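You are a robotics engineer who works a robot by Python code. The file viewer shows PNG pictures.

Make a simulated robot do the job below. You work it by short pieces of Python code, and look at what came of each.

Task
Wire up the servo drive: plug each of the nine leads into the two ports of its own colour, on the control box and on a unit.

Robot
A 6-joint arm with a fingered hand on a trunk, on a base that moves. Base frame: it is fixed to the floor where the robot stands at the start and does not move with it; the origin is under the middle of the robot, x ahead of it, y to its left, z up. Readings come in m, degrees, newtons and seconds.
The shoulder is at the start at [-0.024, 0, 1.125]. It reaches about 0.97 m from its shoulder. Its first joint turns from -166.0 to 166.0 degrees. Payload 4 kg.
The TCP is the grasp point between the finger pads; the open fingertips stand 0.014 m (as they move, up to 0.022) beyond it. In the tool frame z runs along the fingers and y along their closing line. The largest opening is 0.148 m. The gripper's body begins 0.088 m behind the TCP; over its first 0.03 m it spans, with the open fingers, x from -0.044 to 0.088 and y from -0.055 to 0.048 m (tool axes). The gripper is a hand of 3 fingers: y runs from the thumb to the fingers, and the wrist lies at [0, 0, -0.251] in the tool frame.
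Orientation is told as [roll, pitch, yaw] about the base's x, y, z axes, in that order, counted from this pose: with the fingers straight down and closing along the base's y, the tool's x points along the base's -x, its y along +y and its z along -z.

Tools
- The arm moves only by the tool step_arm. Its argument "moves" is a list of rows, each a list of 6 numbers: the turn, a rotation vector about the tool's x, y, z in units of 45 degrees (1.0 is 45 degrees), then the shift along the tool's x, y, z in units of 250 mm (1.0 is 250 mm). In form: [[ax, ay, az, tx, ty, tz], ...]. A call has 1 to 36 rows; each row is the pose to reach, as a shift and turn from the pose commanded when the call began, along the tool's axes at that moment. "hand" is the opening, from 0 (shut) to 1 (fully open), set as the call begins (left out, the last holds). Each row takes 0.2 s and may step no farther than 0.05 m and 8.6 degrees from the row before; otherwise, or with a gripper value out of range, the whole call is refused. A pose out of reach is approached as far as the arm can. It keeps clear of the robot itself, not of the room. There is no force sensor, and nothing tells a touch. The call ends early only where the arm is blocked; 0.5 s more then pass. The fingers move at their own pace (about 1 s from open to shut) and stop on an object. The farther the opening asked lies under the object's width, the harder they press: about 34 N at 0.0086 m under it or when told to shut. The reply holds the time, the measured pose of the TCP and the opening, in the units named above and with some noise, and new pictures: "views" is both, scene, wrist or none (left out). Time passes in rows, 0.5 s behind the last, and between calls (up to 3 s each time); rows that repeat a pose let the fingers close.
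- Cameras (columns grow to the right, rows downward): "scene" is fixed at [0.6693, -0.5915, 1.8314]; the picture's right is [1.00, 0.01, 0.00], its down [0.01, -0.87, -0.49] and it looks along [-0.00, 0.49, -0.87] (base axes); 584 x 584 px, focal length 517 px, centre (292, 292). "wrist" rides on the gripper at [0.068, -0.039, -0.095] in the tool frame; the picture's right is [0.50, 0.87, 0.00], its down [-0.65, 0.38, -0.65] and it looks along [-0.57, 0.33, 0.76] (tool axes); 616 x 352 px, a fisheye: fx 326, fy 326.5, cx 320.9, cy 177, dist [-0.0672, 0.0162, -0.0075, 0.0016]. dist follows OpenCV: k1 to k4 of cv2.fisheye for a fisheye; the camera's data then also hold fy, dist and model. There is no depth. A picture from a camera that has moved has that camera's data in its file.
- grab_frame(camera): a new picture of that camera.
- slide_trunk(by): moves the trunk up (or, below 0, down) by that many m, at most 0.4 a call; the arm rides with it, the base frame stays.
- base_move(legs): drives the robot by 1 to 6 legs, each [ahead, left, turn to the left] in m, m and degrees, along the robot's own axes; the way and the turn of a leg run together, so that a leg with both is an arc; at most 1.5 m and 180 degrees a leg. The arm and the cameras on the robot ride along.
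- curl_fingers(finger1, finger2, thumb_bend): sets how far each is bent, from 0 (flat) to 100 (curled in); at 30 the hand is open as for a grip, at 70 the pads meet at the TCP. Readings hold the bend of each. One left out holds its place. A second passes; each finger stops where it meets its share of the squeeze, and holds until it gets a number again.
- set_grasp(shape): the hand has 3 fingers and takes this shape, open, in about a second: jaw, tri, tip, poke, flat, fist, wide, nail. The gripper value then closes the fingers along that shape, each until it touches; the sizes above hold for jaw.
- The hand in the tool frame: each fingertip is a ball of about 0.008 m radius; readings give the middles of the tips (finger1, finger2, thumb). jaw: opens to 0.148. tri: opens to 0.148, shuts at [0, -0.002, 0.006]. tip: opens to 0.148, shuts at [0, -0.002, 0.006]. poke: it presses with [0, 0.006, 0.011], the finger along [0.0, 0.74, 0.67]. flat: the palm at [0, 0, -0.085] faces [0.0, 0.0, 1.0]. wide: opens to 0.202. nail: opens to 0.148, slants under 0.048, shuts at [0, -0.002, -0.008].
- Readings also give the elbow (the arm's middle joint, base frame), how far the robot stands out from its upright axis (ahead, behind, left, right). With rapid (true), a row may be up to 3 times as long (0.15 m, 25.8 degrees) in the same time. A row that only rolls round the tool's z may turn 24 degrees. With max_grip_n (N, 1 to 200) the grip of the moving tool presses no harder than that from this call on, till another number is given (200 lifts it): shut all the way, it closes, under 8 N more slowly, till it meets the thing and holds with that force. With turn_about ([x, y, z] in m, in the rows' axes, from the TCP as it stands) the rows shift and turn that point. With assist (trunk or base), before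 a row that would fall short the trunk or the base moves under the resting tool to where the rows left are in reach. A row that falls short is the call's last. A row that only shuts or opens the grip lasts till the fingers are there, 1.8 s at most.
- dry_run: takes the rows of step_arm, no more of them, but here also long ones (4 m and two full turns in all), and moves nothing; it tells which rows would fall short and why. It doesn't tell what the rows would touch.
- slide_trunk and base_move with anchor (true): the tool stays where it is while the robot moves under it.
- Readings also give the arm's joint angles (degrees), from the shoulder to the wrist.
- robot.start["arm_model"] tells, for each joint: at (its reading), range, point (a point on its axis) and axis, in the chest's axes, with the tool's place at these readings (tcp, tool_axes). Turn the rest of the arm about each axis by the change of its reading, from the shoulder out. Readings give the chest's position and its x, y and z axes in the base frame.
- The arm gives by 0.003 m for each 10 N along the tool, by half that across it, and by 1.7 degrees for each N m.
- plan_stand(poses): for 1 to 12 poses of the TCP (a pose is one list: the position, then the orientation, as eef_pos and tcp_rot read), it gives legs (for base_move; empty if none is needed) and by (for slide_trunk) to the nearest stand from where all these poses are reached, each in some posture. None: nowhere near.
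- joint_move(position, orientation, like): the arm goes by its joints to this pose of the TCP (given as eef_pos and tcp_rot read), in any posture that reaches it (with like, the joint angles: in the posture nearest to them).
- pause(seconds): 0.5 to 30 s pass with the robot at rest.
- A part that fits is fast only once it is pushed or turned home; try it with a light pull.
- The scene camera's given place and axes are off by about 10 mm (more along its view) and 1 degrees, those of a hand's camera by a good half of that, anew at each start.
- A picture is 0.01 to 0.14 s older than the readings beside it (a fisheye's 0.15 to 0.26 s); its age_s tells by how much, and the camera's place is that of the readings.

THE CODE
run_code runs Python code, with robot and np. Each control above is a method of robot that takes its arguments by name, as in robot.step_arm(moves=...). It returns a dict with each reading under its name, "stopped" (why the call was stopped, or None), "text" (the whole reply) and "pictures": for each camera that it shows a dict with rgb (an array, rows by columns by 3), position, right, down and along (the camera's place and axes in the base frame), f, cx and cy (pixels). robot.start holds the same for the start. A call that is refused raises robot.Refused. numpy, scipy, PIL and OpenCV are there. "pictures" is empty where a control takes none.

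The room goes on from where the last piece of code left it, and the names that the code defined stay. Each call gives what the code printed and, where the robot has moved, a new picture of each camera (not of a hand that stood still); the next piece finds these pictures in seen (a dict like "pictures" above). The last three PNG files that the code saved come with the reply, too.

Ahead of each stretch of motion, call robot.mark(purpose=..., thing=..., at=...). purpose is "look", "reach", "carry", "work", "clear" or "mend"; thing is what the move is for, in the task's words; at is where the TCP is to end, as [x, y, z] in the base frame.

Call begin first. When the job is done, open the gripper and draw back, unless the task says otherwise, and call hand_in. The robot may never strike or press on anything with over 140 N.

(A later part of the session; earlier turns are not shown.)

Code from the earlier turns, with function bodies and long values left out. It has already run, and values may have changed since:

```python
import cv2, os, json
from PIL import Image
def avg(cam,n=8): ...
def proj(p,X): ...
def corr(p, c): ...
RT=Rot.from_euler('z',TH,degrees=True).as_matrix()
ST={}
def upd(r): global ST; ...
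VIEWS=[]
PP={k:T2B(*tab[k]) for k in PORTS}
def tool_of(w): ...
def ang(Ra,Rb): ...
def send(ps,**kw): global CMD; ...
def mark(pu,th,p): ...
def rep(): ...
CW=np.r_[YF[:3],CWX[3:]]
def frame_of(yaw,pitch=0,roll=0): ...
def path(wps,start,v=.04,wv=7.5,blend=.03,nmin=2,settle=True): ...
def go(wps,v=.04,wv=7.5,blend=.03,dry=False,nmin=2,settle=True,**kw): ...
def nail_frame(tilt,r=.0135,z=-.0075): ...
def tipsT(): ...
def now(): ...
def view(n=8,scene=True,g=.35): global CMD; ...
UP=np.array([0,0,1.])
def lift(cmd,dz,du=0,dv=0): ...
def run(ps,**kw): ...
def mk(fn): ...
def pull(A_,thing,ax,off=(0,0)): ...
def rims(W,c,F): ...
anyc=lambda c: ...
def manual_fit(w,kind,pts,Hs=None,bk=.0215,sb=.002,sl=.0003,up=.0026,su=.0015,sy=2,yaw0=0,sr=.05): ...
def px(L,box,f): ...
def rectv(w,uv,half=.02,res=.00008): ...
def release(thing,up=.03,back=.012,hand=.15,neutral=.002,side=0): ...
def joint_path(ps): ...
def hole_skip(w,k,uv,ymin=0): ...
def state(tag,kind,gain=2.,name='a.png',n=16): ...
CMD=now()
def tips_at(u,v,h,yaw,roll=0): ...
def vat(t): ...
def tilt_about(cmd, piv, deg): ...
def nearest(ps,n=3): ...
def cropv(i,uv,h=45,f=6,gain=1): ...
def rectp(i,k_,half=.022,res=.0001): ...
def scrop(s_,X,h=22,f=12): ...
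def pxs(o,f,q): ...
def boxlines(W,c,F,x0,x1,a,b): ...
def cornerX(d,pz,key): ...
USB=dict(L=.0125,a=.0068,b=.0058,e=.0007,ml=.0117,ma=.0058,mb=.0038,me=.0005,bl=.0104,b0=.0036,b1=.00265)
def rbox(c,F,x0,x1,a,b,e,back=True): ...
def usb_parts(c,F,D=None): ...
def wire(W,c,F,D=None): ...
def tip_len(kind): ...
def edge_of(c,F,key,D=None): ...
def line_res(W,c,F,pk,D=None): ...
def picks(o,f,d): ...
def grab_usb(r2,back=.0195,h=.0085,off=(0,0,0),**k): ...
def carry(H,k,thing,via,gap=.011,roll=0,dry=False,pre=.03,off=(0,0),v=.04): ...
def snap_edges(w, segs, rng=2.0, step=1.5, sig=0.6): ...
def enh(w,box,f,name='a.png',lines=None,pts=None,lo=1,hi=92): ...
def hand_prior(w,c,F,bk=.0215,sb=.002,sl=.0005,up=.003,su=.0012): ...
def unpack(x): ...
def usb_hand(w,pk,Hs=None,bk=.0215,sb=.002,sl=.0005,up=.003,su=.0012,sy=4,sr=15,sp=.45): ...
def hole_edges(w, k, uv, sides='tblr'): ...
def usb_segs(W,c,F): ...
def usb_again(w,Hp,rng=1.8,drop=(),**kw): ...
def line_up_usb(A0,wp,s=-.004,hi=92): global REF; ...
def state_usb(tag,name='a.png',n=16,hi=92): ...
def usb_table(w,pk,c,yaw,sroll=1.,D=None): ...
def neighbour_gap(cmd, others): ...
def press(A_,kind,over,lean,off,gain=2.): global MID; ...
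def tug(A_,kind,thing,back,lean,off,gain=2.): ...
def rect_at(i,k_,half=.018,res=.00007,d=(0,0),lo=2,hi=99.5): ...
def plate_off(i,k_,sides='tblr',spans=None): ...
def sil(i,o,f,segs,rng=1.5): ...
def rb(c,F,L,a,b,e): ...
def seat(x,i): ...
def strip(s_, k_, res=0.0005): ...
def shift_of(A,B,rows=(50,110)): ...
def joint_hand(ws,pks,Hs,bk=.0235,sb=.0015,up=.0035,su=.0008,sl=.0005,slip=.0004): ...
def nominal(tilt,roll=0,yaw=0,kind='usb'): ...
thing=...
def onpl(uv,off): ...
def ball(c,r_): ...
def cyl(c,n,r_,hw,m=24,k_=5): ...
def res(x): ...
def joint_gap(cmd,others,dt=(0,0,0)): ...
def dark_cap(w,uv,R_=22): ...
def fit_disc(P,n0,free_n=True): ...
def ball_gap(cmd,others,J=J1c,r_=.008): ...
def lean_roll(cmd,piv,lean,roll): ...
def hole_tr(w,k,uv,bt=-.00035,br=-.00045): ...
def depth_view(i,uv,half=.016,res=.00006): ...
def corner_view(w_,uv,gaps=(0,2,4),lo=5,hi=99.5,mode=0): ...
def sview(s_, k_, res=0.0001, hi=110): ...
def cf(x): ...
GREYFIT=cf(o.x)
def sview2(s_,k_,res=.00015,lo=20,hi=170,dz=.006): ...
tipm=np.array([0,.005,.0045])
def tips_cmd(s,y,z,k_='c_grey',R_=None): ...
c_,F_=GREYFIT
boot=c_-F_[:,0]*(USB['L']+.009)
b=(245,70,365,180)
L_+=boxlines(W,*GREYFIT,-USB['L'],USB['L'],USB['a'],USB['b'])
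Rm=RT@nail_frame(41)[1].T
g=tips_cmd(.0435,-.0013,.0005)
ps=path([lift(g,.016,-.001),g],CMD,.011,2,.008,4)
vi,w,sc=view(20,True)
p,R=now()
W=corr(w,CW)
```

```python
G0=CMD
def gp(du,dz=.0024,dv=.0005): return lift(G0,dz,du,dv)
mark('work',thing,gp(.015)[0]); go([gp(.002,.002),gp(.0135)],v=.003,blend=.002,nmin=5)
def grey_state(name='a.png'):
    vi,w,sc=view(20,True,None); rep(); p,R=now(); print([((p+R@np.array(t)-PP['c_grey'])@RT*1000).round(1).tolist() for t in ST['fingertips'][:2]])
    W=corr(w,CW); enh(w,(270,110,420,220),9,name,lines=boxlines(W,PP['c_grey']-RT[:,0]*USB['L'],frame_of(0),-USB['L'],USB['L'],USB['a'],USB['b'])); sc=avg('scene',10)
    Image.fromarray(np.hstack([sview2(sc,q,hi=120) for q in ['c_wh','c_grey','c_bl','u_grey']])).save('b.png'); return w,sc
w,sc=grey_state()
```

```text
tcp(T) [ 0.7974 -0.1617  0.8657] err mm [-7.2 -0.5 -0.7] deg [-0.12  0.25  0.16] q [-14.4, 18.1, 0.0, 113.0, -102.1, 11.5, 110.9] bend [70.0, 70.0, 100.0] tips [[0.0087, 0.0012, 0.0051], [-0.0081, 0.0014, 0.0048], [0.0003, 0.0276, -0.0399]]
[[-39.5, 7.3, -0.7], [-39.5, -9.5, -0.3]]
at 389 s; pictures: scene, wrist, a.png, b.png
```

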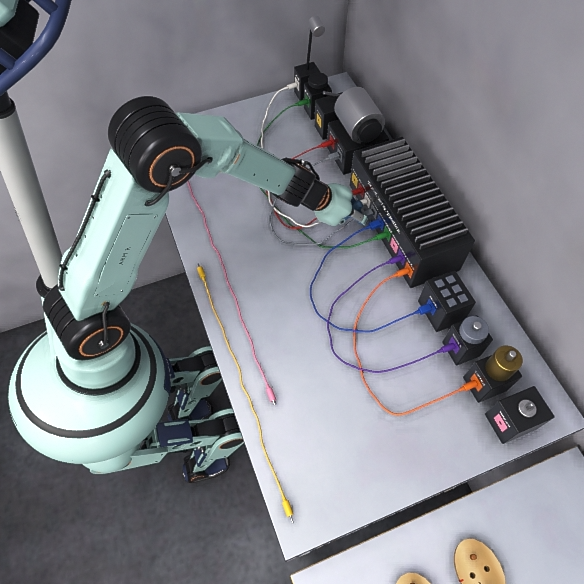

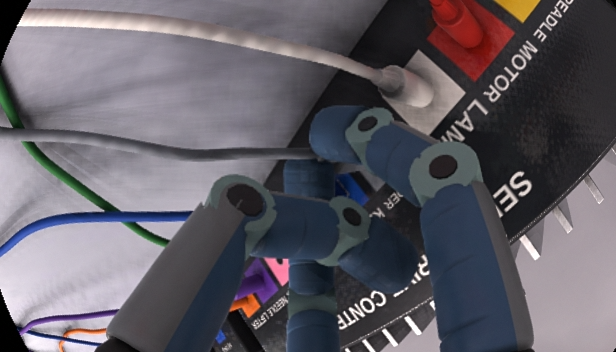

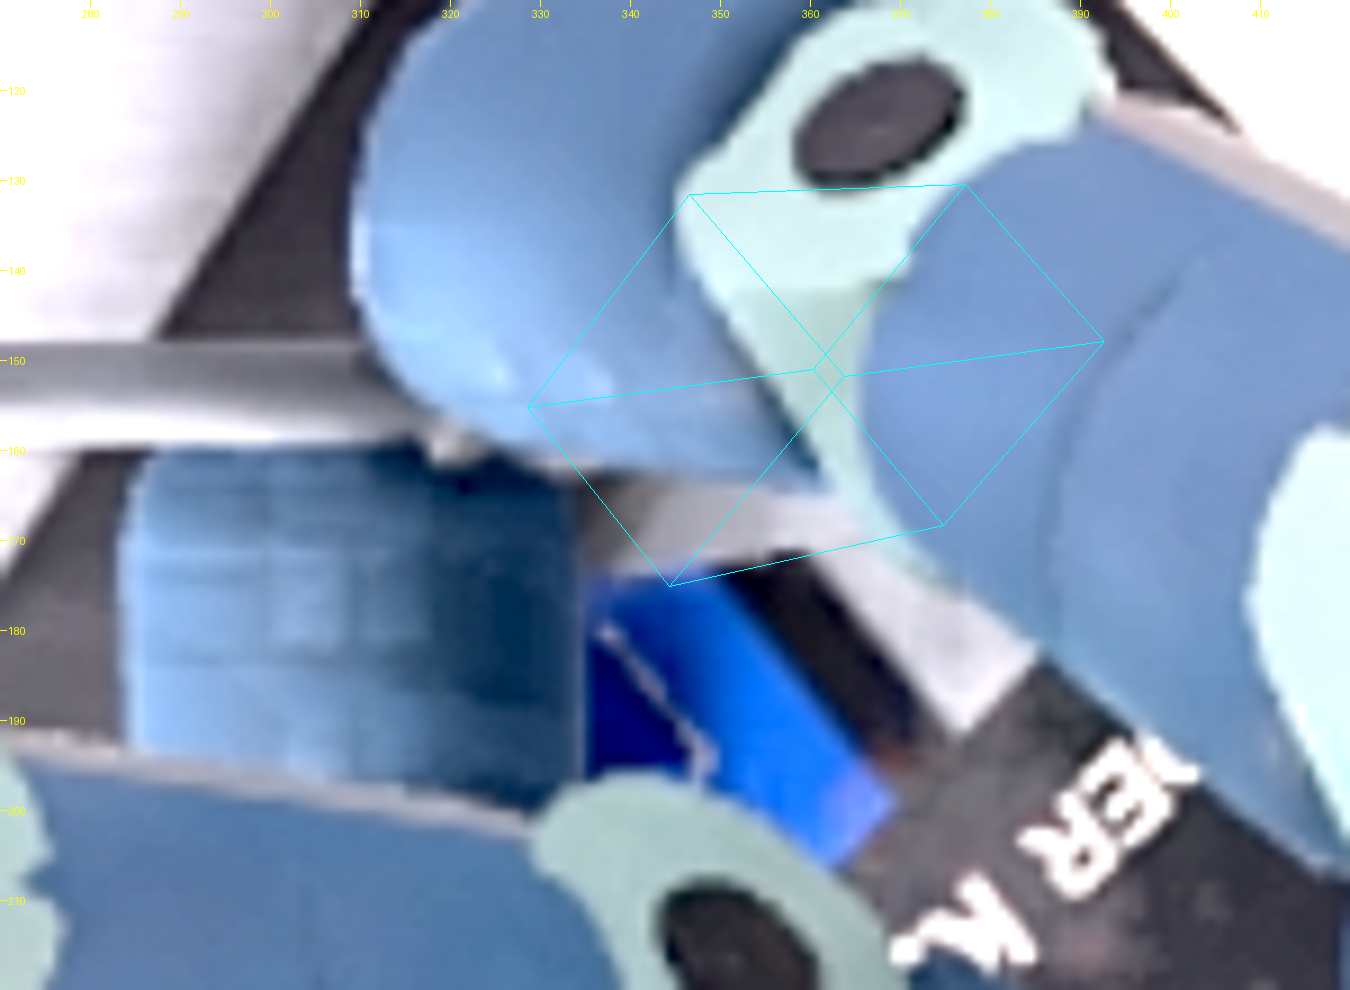

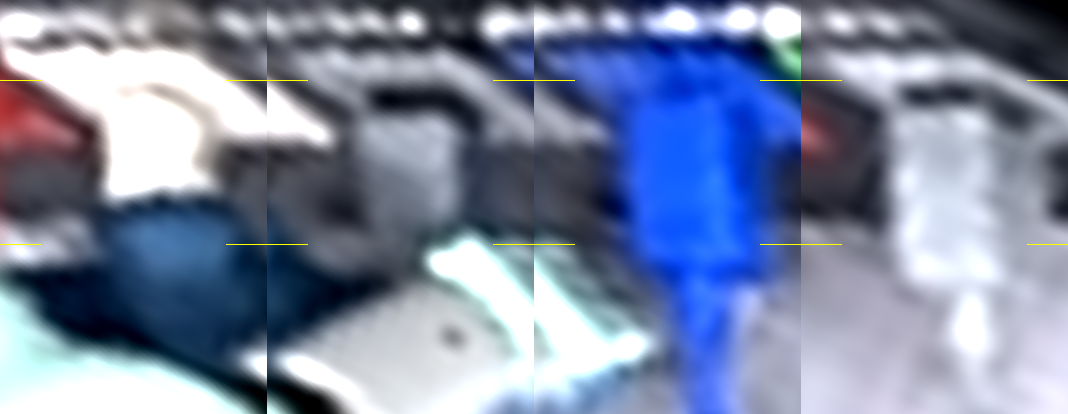

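```python
def best_views(k_,upto):
    out=[]
    for i in range(upto):
        w_=VIEWS[i][0]
        if w_ is None: continue
        W_=corr(w_,CW); d=np.linalg.norm(W_['position']-PP[k_]); q=proj(W_,PP[k_])[0]
        if 30<q[0]<590 and 20<q[1]<335 and d<.26 and (PP[k_]-W_['position'])@W_['along']>0: out.append((i,round(d,3),q.round(0).tolist()))
    return out
for k_,up_ in [('c_grey',162),('u_grey',155),('c_bl',130)]: print(k_,best_views(k_,up_))
```

```text
c_grey [(63, np.float64(0.19), [337.0, 271.0]), (64, np.float64(0.188), [323.0, 271.0]), (65, np.float64(0.181), [314.0, 274.0]), (66, np.float64(0.176), [296.0, 276.0]), (67, np.float64(0.18), [305.0, 275.0]), (70, np.float64(0.138), [520.0, 92.0]), (71, np.float64(0.132), [513.0, 89.0]), (72, np.float64(0.125), [514.0, 75.0]), (73, np.float64(0.113), [497.0, 63.0]), (74, np.float64(0.117), [504.0, 68.0]), (78, np.float64(0.166), [377.0, 246.0]), (79, np.float64(0.162), [359.0, 249.0]), (80, np.float64(0.157), [356.0, 250.0]), (81, np.float64(0.154), [346.0, 249.0]), (82, np.float64(0.151), [333.0, 250.0]), (83, np.float64(0.154), [345.0, 250.0]), (84, np.float64(0.151), [338.0, 251.0]), (129, np.float64(0.148), [474.0, 161.0]), (130, np.float64(0.138), [456.0, 152.0]), (131, np.float64(0.128), [451.0, 146.0]), (132, np.float64(0.118), [427.0, 133.0]), (133, np.float64(0.126), [437.0, 138.0]), (161, np.float64(0.158), [420.0, 192.0])]
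u_grey [(3, np.float64(0.173), [155.0, 84.0]), (4, np.float64(0.174), [155.0, 84.0]), (5, np.float64(0.174), [155.0, 84.0]), (6, np.float64(0.119), [178.0, 221.0]), (7, np.float64(0.116), [186.0, 278.0]), (8, np.float64(0.115), [187.0, 276.0]), (9, np.float64(0.161), [177.0, 198.0]), (10, np.float64(0.161), [177.0, 198.0]), (11, np.float64(0.186), [168.0, 191.0]), (12, np.float64(0.183), [110.0, 304.0]), (20, np.float64(0.18), [107.0, 310.0]), (21, np.float64(0.216), [367.0, 276.0]), (48, np.float64(0.176), [347.0, 253.0]), (49, np.float64(0.172), [337.0, 254.0]), (50, np.float64(0.167), [331.0, 256.0]), (51, np.float64(0.163), [322.0, 257.0]), (52, np.float64(0.161), [313.0, 257.0]), (53, np.float64(0.16), [312.0, 258.0]), (54, np.float64(0.165), [323.0, 256.0]), (94, np.float64(0.236), [328.0, 207.0]), (154, np.float64(0.158), [422.0, 202.0])]
c_bl [(63, np.float64(0.217), [310.0, 295.0]), (64, np.float64(0.214), [296.0, 295.0]), (65, np.float64(0.208), [286.0, 298.0]), (66, np.float64(0.204), [271.0, 300.0]), (67, np.float64(0.208), [279.0, 299.0]), (70, np.float64(0.141), [468.0, 150.0]), (71, np.float64(0.136), [458.0, 149.0]), (72, np.float64(0.127), [457.0, 140.0]), (73, np.float64(0.117), [435.0, 135.0]), (74, np.float64(0.121), [443.0, 137.0]), (78, np.float64(0.188), [344.0, 283.0]), (79, np.float64(0.185), [326.0, 286.0]), (80, np.float64(0.181), [323.0, 287.0]), (81, np.float64(0.178), [313.0, 287.0]), (82, np.float64(0.176), [302.0, 289.0]), (83, np.float64(0.177), [312.0, 289.0]), (84, np.float64(0.175), [305.0, 289.0]), (129, np.float64(0.159), [419.0, 205.0])]
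at 389 s; pictures: none, as the robot has not moved
```

```python
def hv(i,k_,hi=97):
    im,g,o_=rect_at(i,k_,half=.011,res=.00006); l,h=0,np.percentile(im,hi); a=(np.clip((im-l)/(h-l),0,1)**.55*255).astype(np.uint8); a=np.ascontiguousarray(a)
    cv2.putText(a,'%s %d %s'%(k_,i,(o_*100).round(0)),(4,14),0,.45,(255,255,0),1); return a
rows=[[(73,'c_grey'),(82,'c_grey'),(132,'c_grey'),(161,'c_grey')],[(7,'u_grey'),(6,'u_grey'),(52,'u_grey'),(154,'u_grey')],[(73,'c_bl'),(74,'c_bl'),(82,'c_bl'),(129,'c_bl')]]
Image.fromarray(np.vstack([np.hstack([hv(*a) for a in r]) for r in rows])).save('a.png')
```

```text
at 389 s; pictures: a.png
```

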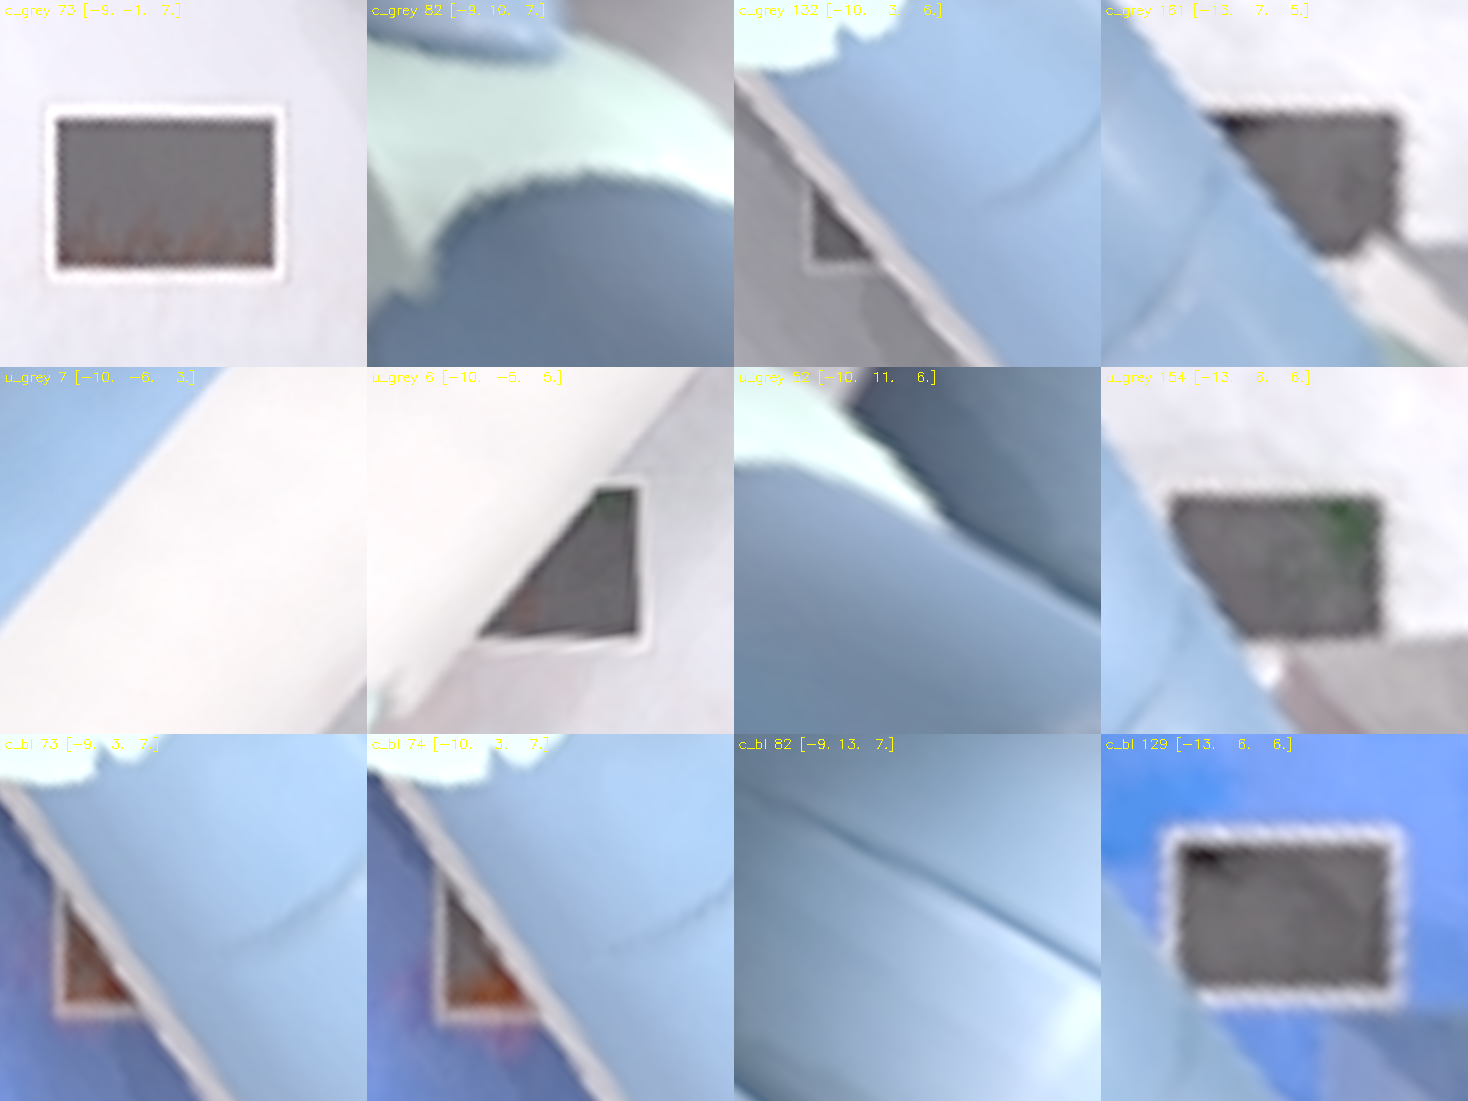

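```python
go([gp(.0135,-.0008,.0008)],v=.0008,nmin=5)
w,sc=grey_state()
```

```text
tcp(T) [ 0.7968 -0.161   0.8646] err mm [-7.8 -0.1  1.3] deg [-0.11  0.25 -0.26] q [-14.6, 18.4, 0.0, 113.0, -102.3, 12.0, 111.6] bend [70.0, 70.0, 100.0] tips [[0.0083, 0.0007, 0.0057], [-0.008, 0.0025, 0.0061], [-0.0002, 0.0281, -0.041]]
[[-40.0, 7.5, -2.6], [-38.4, -8.8, -1.7]]
at 398 s; pictures: scene, wrist, a.png, b.png
```

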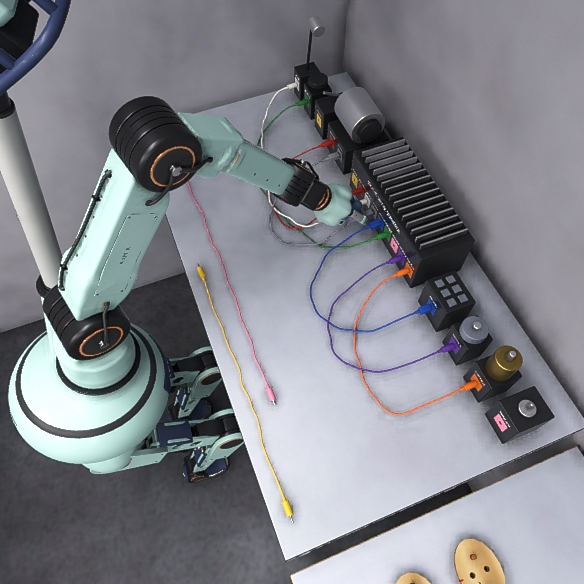

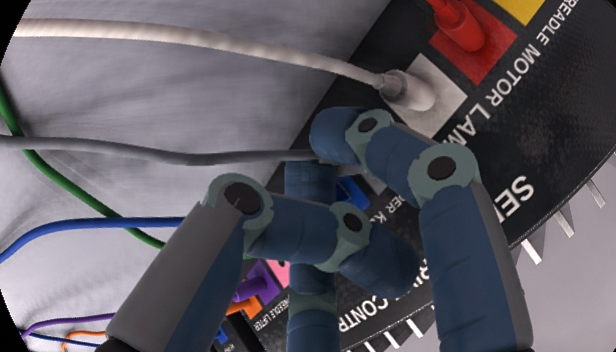

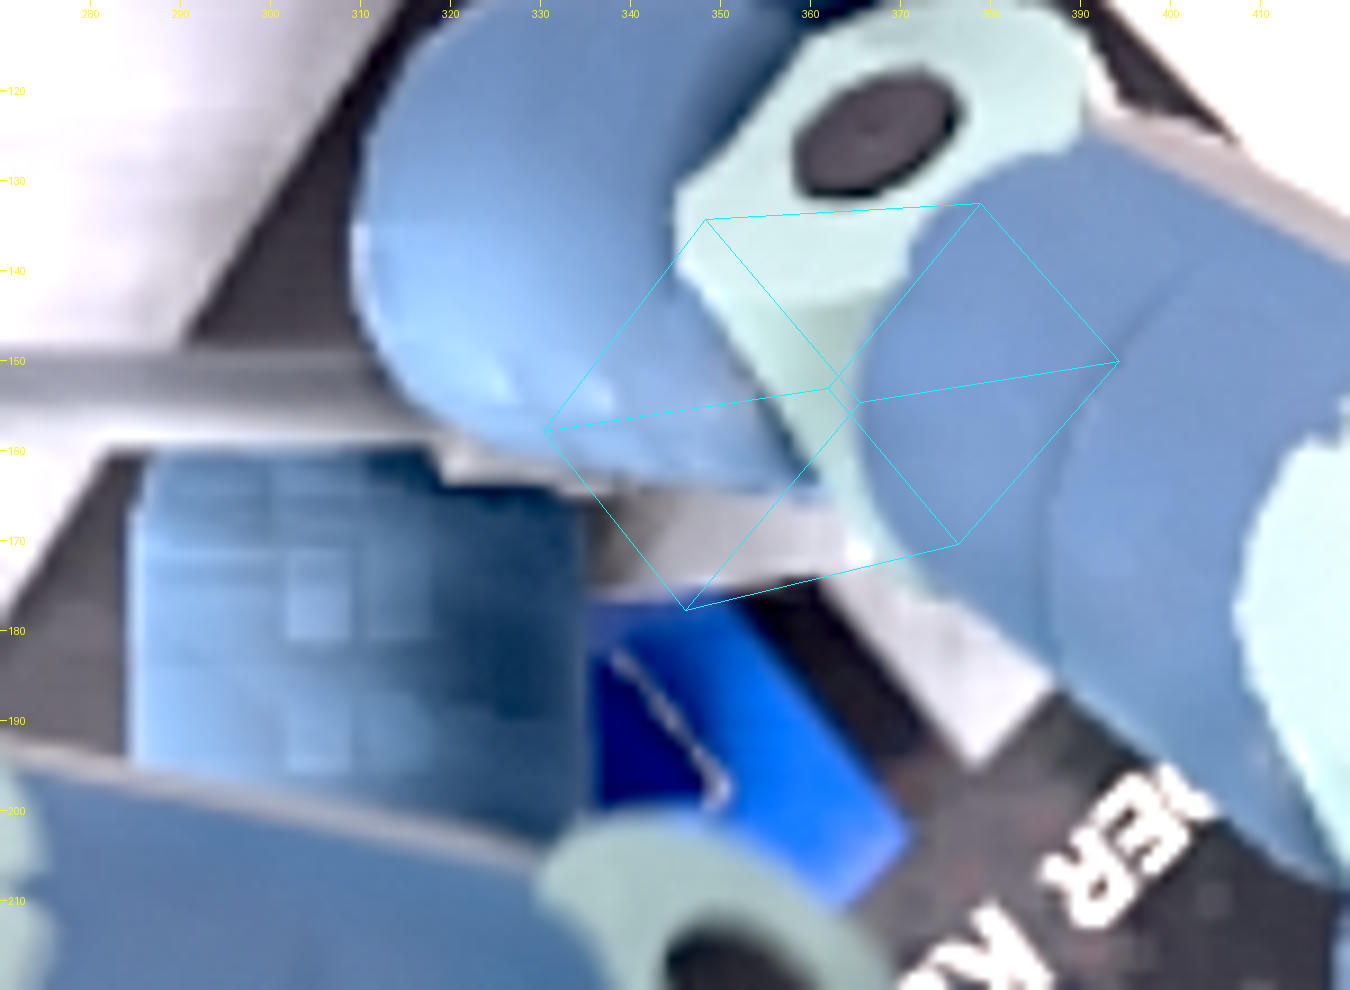

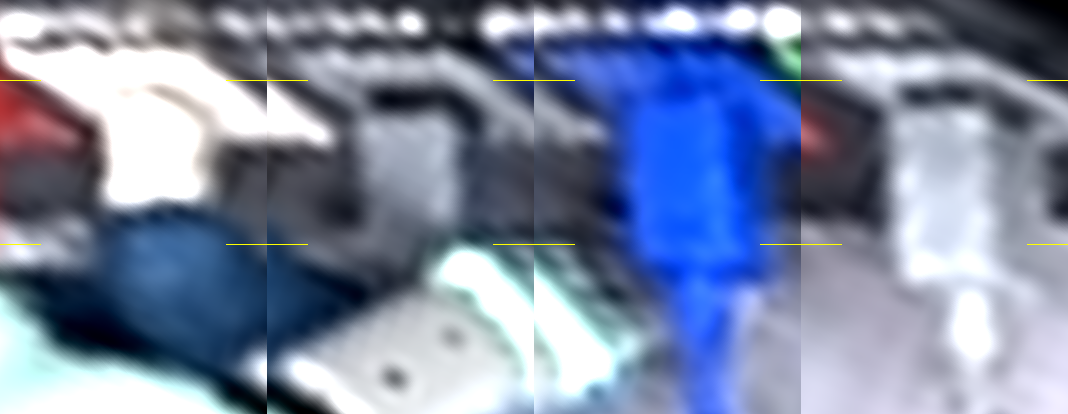

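```python
ps=[gp(.0105,-.0022,.0008),gp(.0105,-.0036,.0006),gp(.0108,-.0028,-.0012),gp(.011,-.001,-.0019),gp(.011,.0008,-.0006),gp(.011,.0008,.0020),gp(.011,-.001,.0033),gp(.0115,-.0028,.0024),gp(.013,-.0020,.0010),gp(.014,-.0015,.0008),gp(.014,-.0015,.0008)]
mark('mend',thing,ps[-1][0]); send(ps); w,sc=grey_state()
```

```text
tcp(T) [ 0.7997 -0.162   0.8639] err mm [-5.3 -1.2  1.4] deg [-0.09  0.26 -0.39] q [-14.5, 18.6, 0.0, 112.6, -102.1, 12.0, 111.4] bend [69.0, 71.0, 100.0] tips [[0.0111, 0.0001, 0.0048], [-0.0056, 0.0003, 0.0036], [-0.0008, 0.0281, -0.0381]]
[[-38.1, 9.3, -3.0], [-38.8, -7.4, -1.9]]
at 401 s; pictures: scene, wrist, a.png, b.png
```

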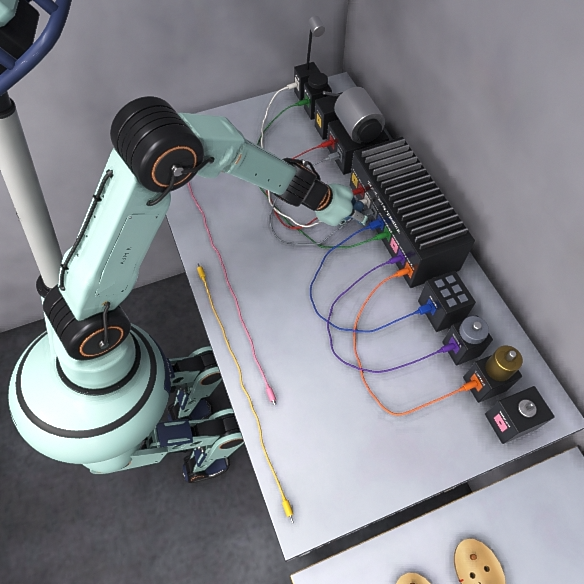

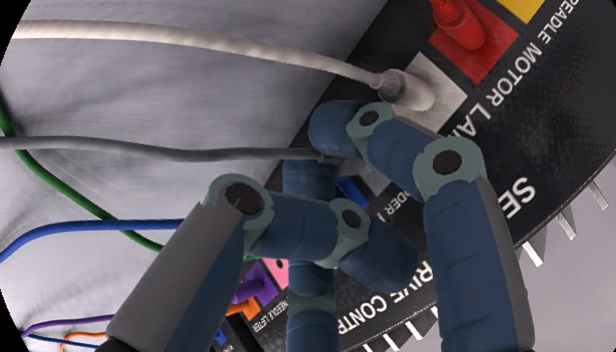

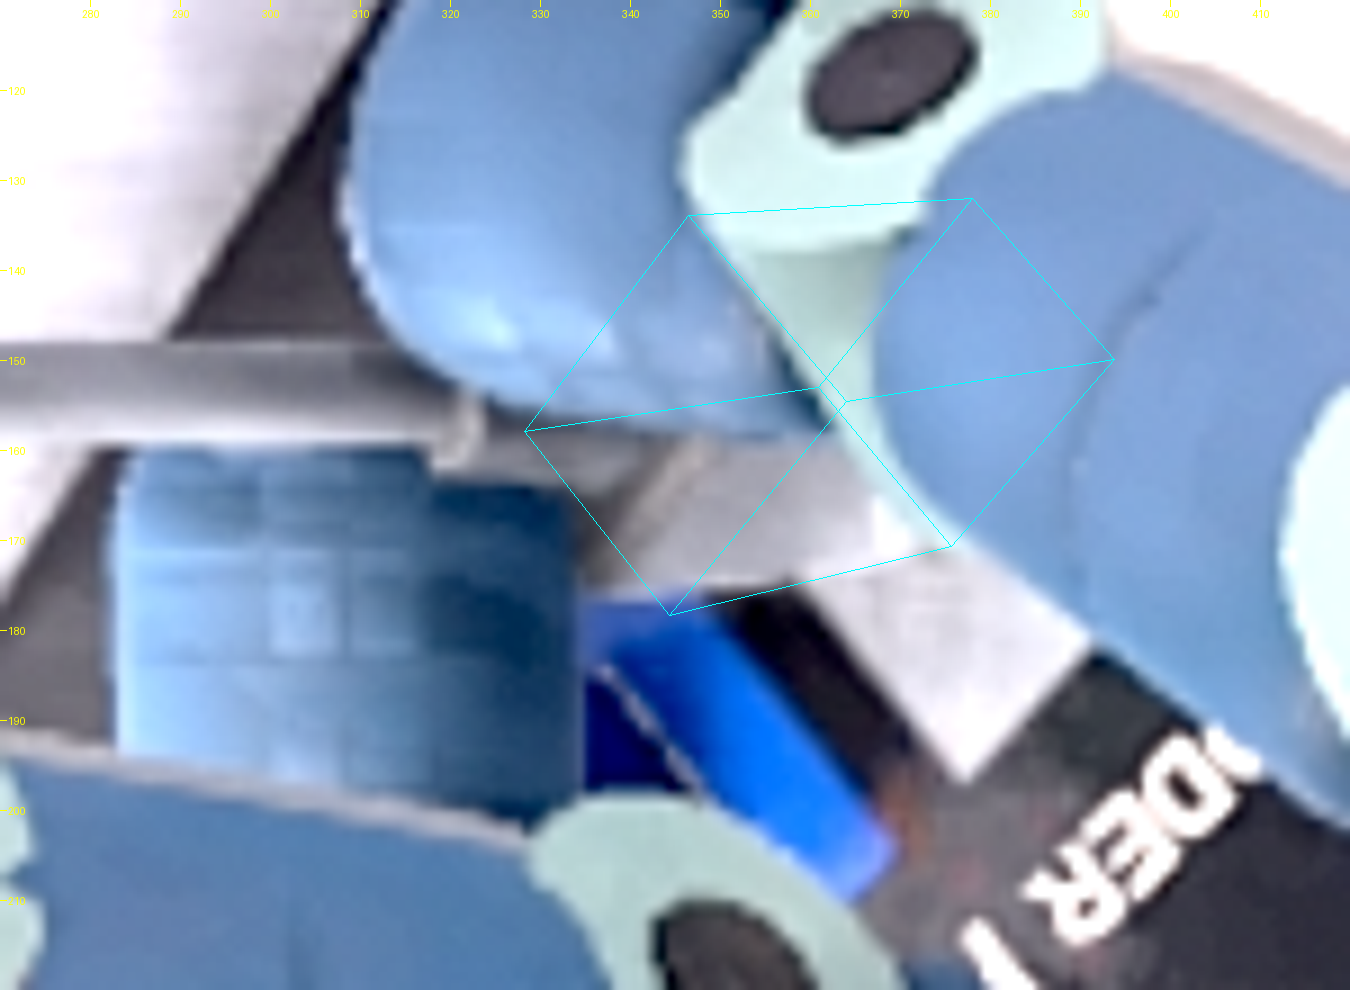

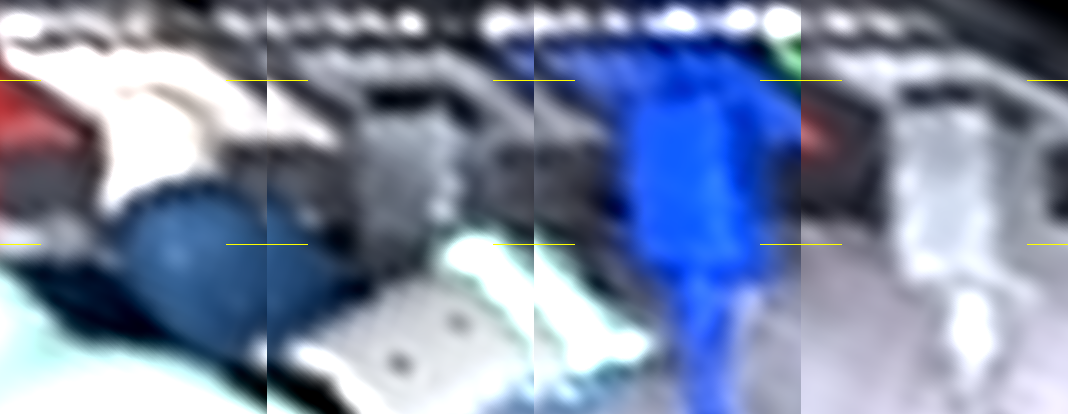

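```python
ims=[]
for i in (159,149,152,126,127,116,115,114):
    w_=VIEWS[i][0]; print(i,(corr(w_,CW)['position']@RT).round(3),w_['st']['bend'])
    a=np.array(enh(w_,(250,40,430,180),3,None,hi=80)); ims.append(a)
Image.fromarray(np.vstack([np.hstack(ims[:4]),np.hstack(ims[4:])])).save('a.png')
for i in range(161,171):
    w_=VIEWS[i][0]; p,R=tool_of(w_); print(i,((PP['c_grey']-RT[:,0]*USB['L']-(p+R@np.array(w_['st']['fingertips'][:2]).mean(0)))@RT*1000).round(1),w_['st']['bend'])
```

```text
159 [ 0.661 -0.32   0.919] [69.0, 69.0, 100.0]
149 [ 0.484 -0.094  0.927] [69.0, 69.0, 95.0]
152 [ 0.479 -0.094  0.926] [70.0, 70.0, 100.0]
126 [ 0.565 -0.332  0.935] [70.0, 69.0, 96.0]
127 [ 0.564 -0.296  0.911] [70.0, 69.0, 100.0]
116 [ 0.727 -0.516  0.894] [76.0, 76.0, 100.0]
115 [ 0.727 -0.516  0.894] [76.0, 76.0, 100.0]
114 [ 0.751 -0.513  0.911] [69.0, 69.0, 100.0]
161 [52.5 -0.6 -2.2] [77.0, 77.0, 100.0]
162 [39.2 -1.7 -4.7] [77.0, 77.0, 100.0]
163 [34.2 -0.2 -3.8] [77.0, 78.0, 100.0]
164 [33.6  1.4 -3.4] [78.0, 78.0, 100.0]
165 [30.   1.5 -4. ] [79.0, 79.0, 100.0]
166 [28.   2.  -5.4] [80.0, 80.0, 100.0]
167 [27.6  2.4 -5.6] [80.0, 80.0, 100.0]
168 [27.4  0.5 -5.9] [80.0, 80.0, 100.0]
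169 [28.   1.2 -3.7] [78.0, 78.0, 100.0]
170 [28.6  1.1 -3.7] [77.0, 77.0, 100.0]
at 401 s; pictures: none, as the robot has not moved
```

```python
Image.fromarray(np.vstack([np.hstack(ims[:3]),np.hstack(ims[3:6])])).save('a.png')
```

```text
at 401 s; pictures: a.png
```

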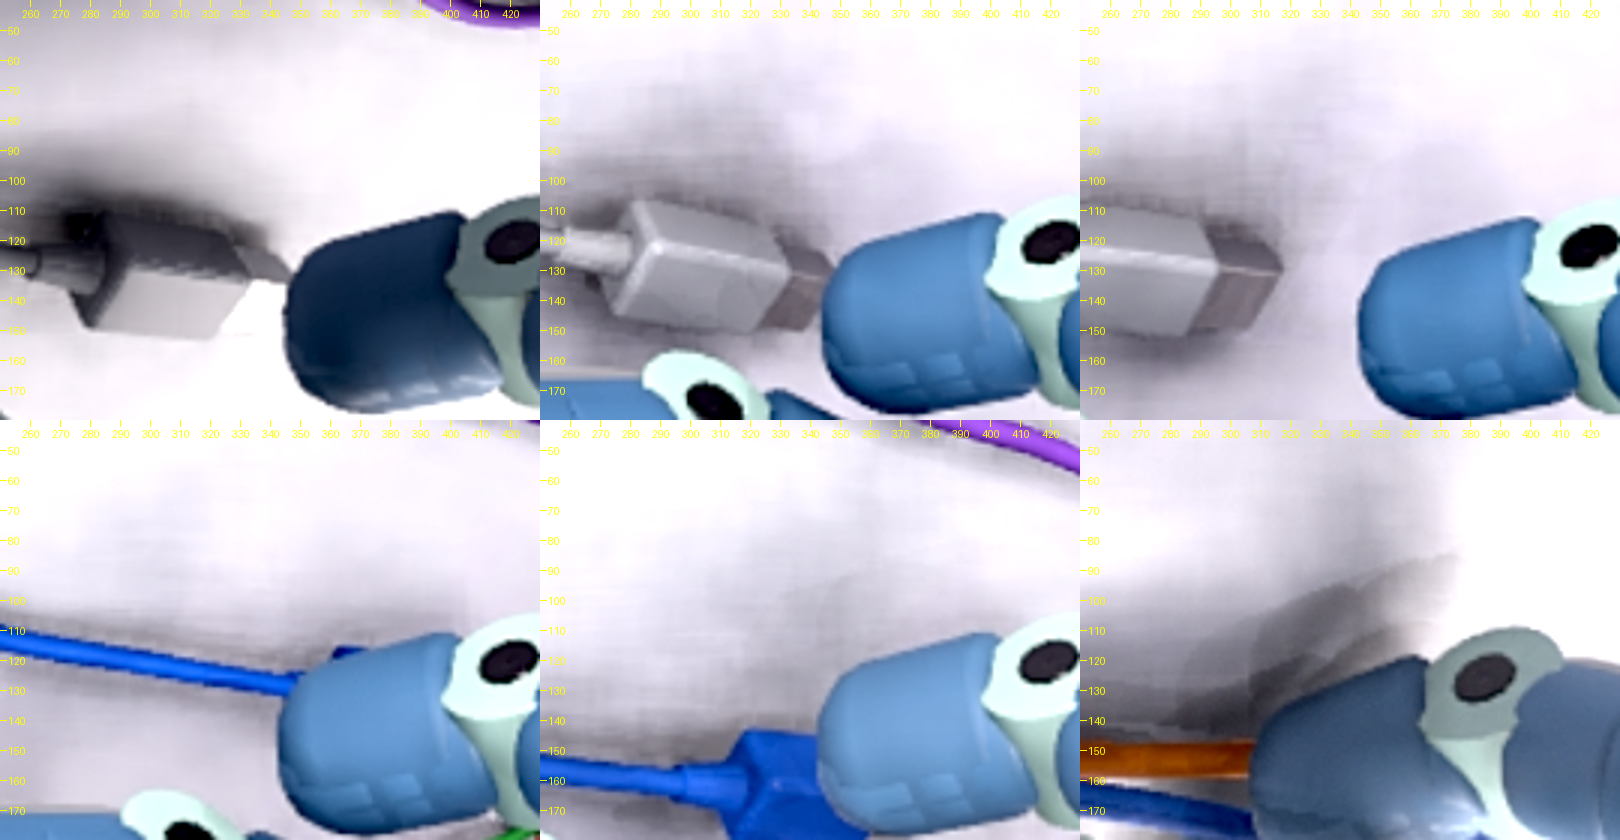

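```python
mark('mend',thing,gp(.001,.001)[0]); go([gp(.0048,.0008,.0006)],v=.004,nmin=3)
upd(robot.curl_fingers(finger1=73,finger2=73)); w_a,sc_a=grey_state('c.png')
go([gp(.0015,.0012,.0006)],v=.002,nmin=3); w,sc=grey_state()
```

```text
tcp(T) [ 0.7953 -0.1616  0.8649] err mm [-0.6 -0.5  0. ] deg [-0.09  0.14 -0.24] q [-14.7, 17.9, 0.0, 113.8, -104.9, 12.3, 114.2] bend [70.0, 70.0, 100.0] tips [[0.0076, 0.0032, 0.0054], [-0.0078, 0.0021, 0.0048], [0.0001, 0.028, -0.0397]]
[[-39.9, 6.3, -0.5], [-41.1, -9.1, -0.7]]
tcp(T) [ 0.793 -0.163  0.863] err mm [ 0.4 -2.  -2.2] deg [-0.18  0.3  -0.45] q [-14.6, 17.7, 0.0, 114.3, -105.6, 12.4, 115.1] bend [69.0, 72.0, 100.0] tips [[0.0102, 0.0033, 0.0049], [-0.0028, 0.0068, 0.0026], [-0.0002, 0.0284, -0.0379]]
[[-42.4, 7.4, -1.9], [-41.3, -5.6, 2.2]]
at 405 s; pictures: scene, wrist, c.png, a.png, b.png
```

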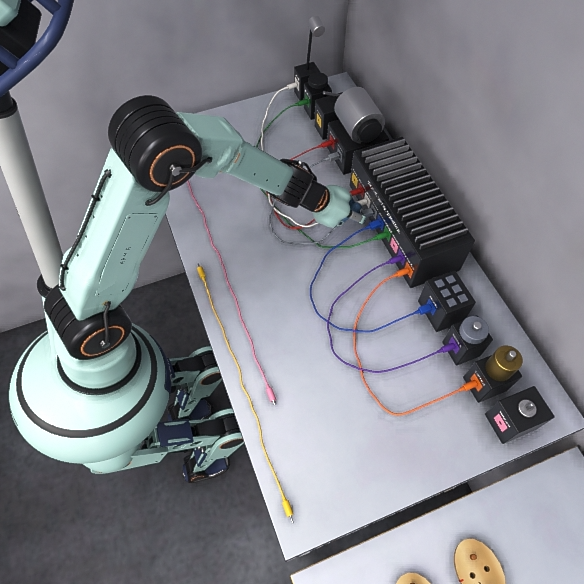

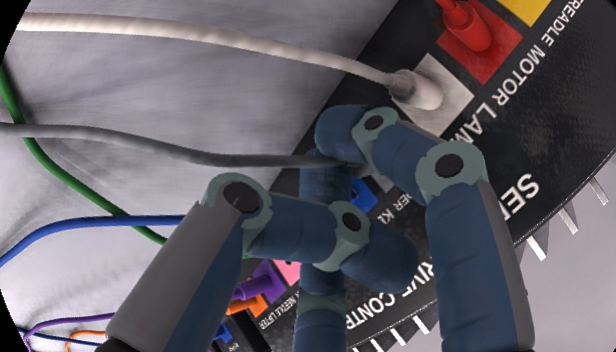

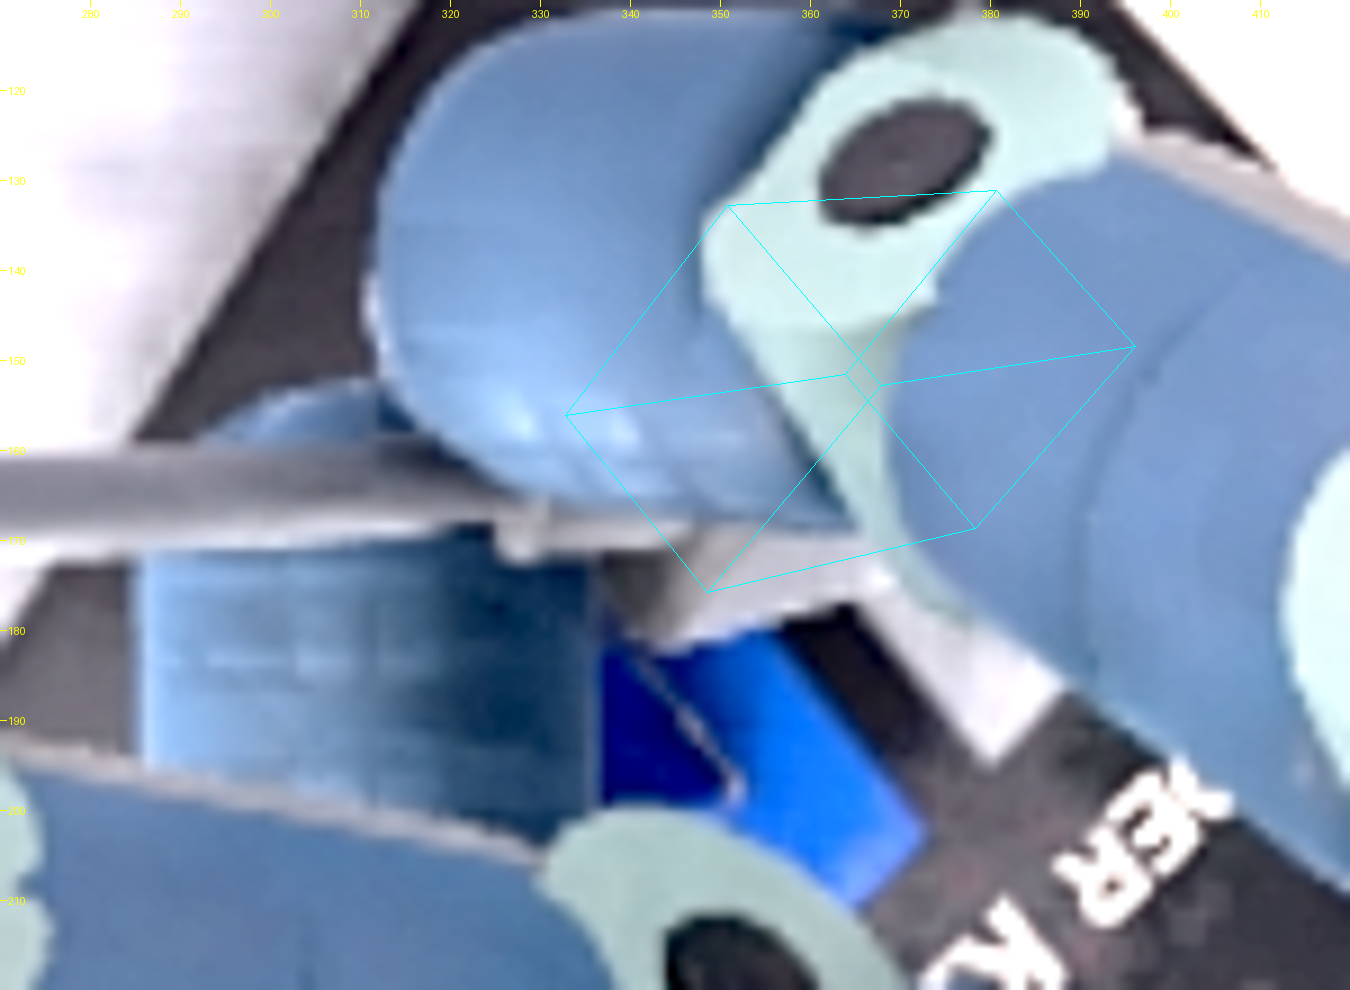

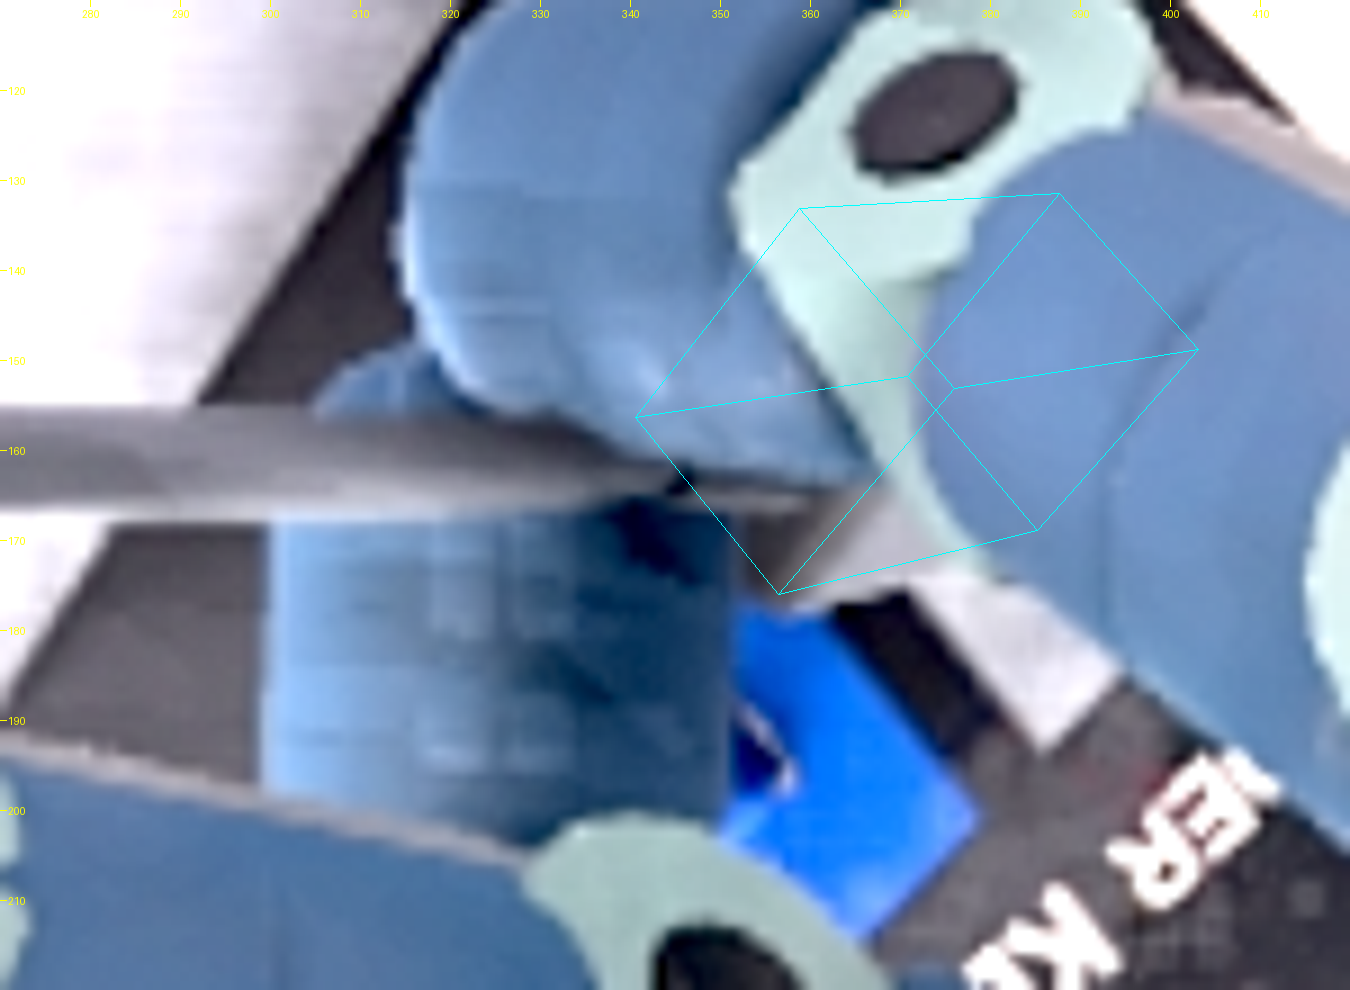

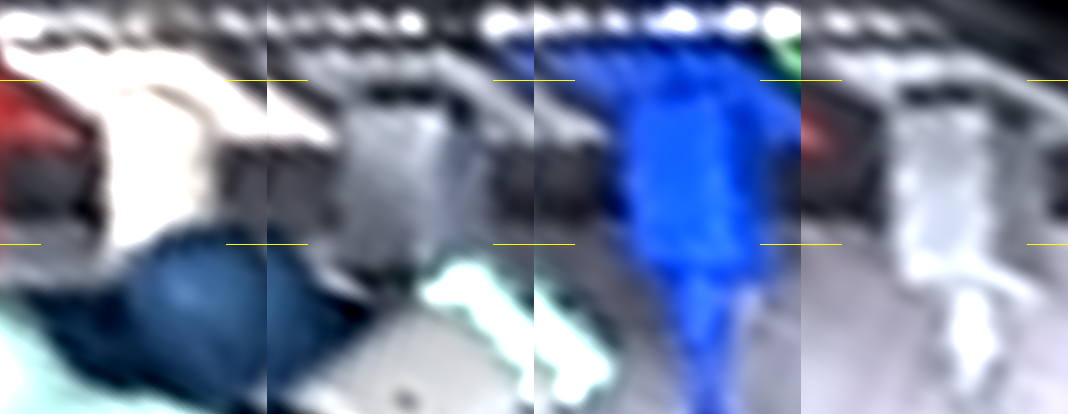

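```python
upd(robot.curl_fingers(finger1=66,finger2=66)); go([gp(.0056,.0012,.0008)],v=.003,nmin=3); w,sc=grey_state()
```

```text
tcp(T) [ 0.7942 -0.1599  0.864 ] err mm [-2.5  1.  -1.3] deg [-0.07  0.23 -0.12] q [-14.7, 17.8, 0.0, 114.0, -104.7, 12.1, 113.9] bend [66.0, 66.0, 100.0] tips [[0.0128, 0.0067, 0.005], [-0.0126, 0.0074, 0.0062], [-0.0002, 0.0284, -0.0379]]
[[-38.6, 13.2, 1.2], [-37.2, -12.2, 0.8]]
at 407 s; pictures: scene, wrist, a.png, b.png
```

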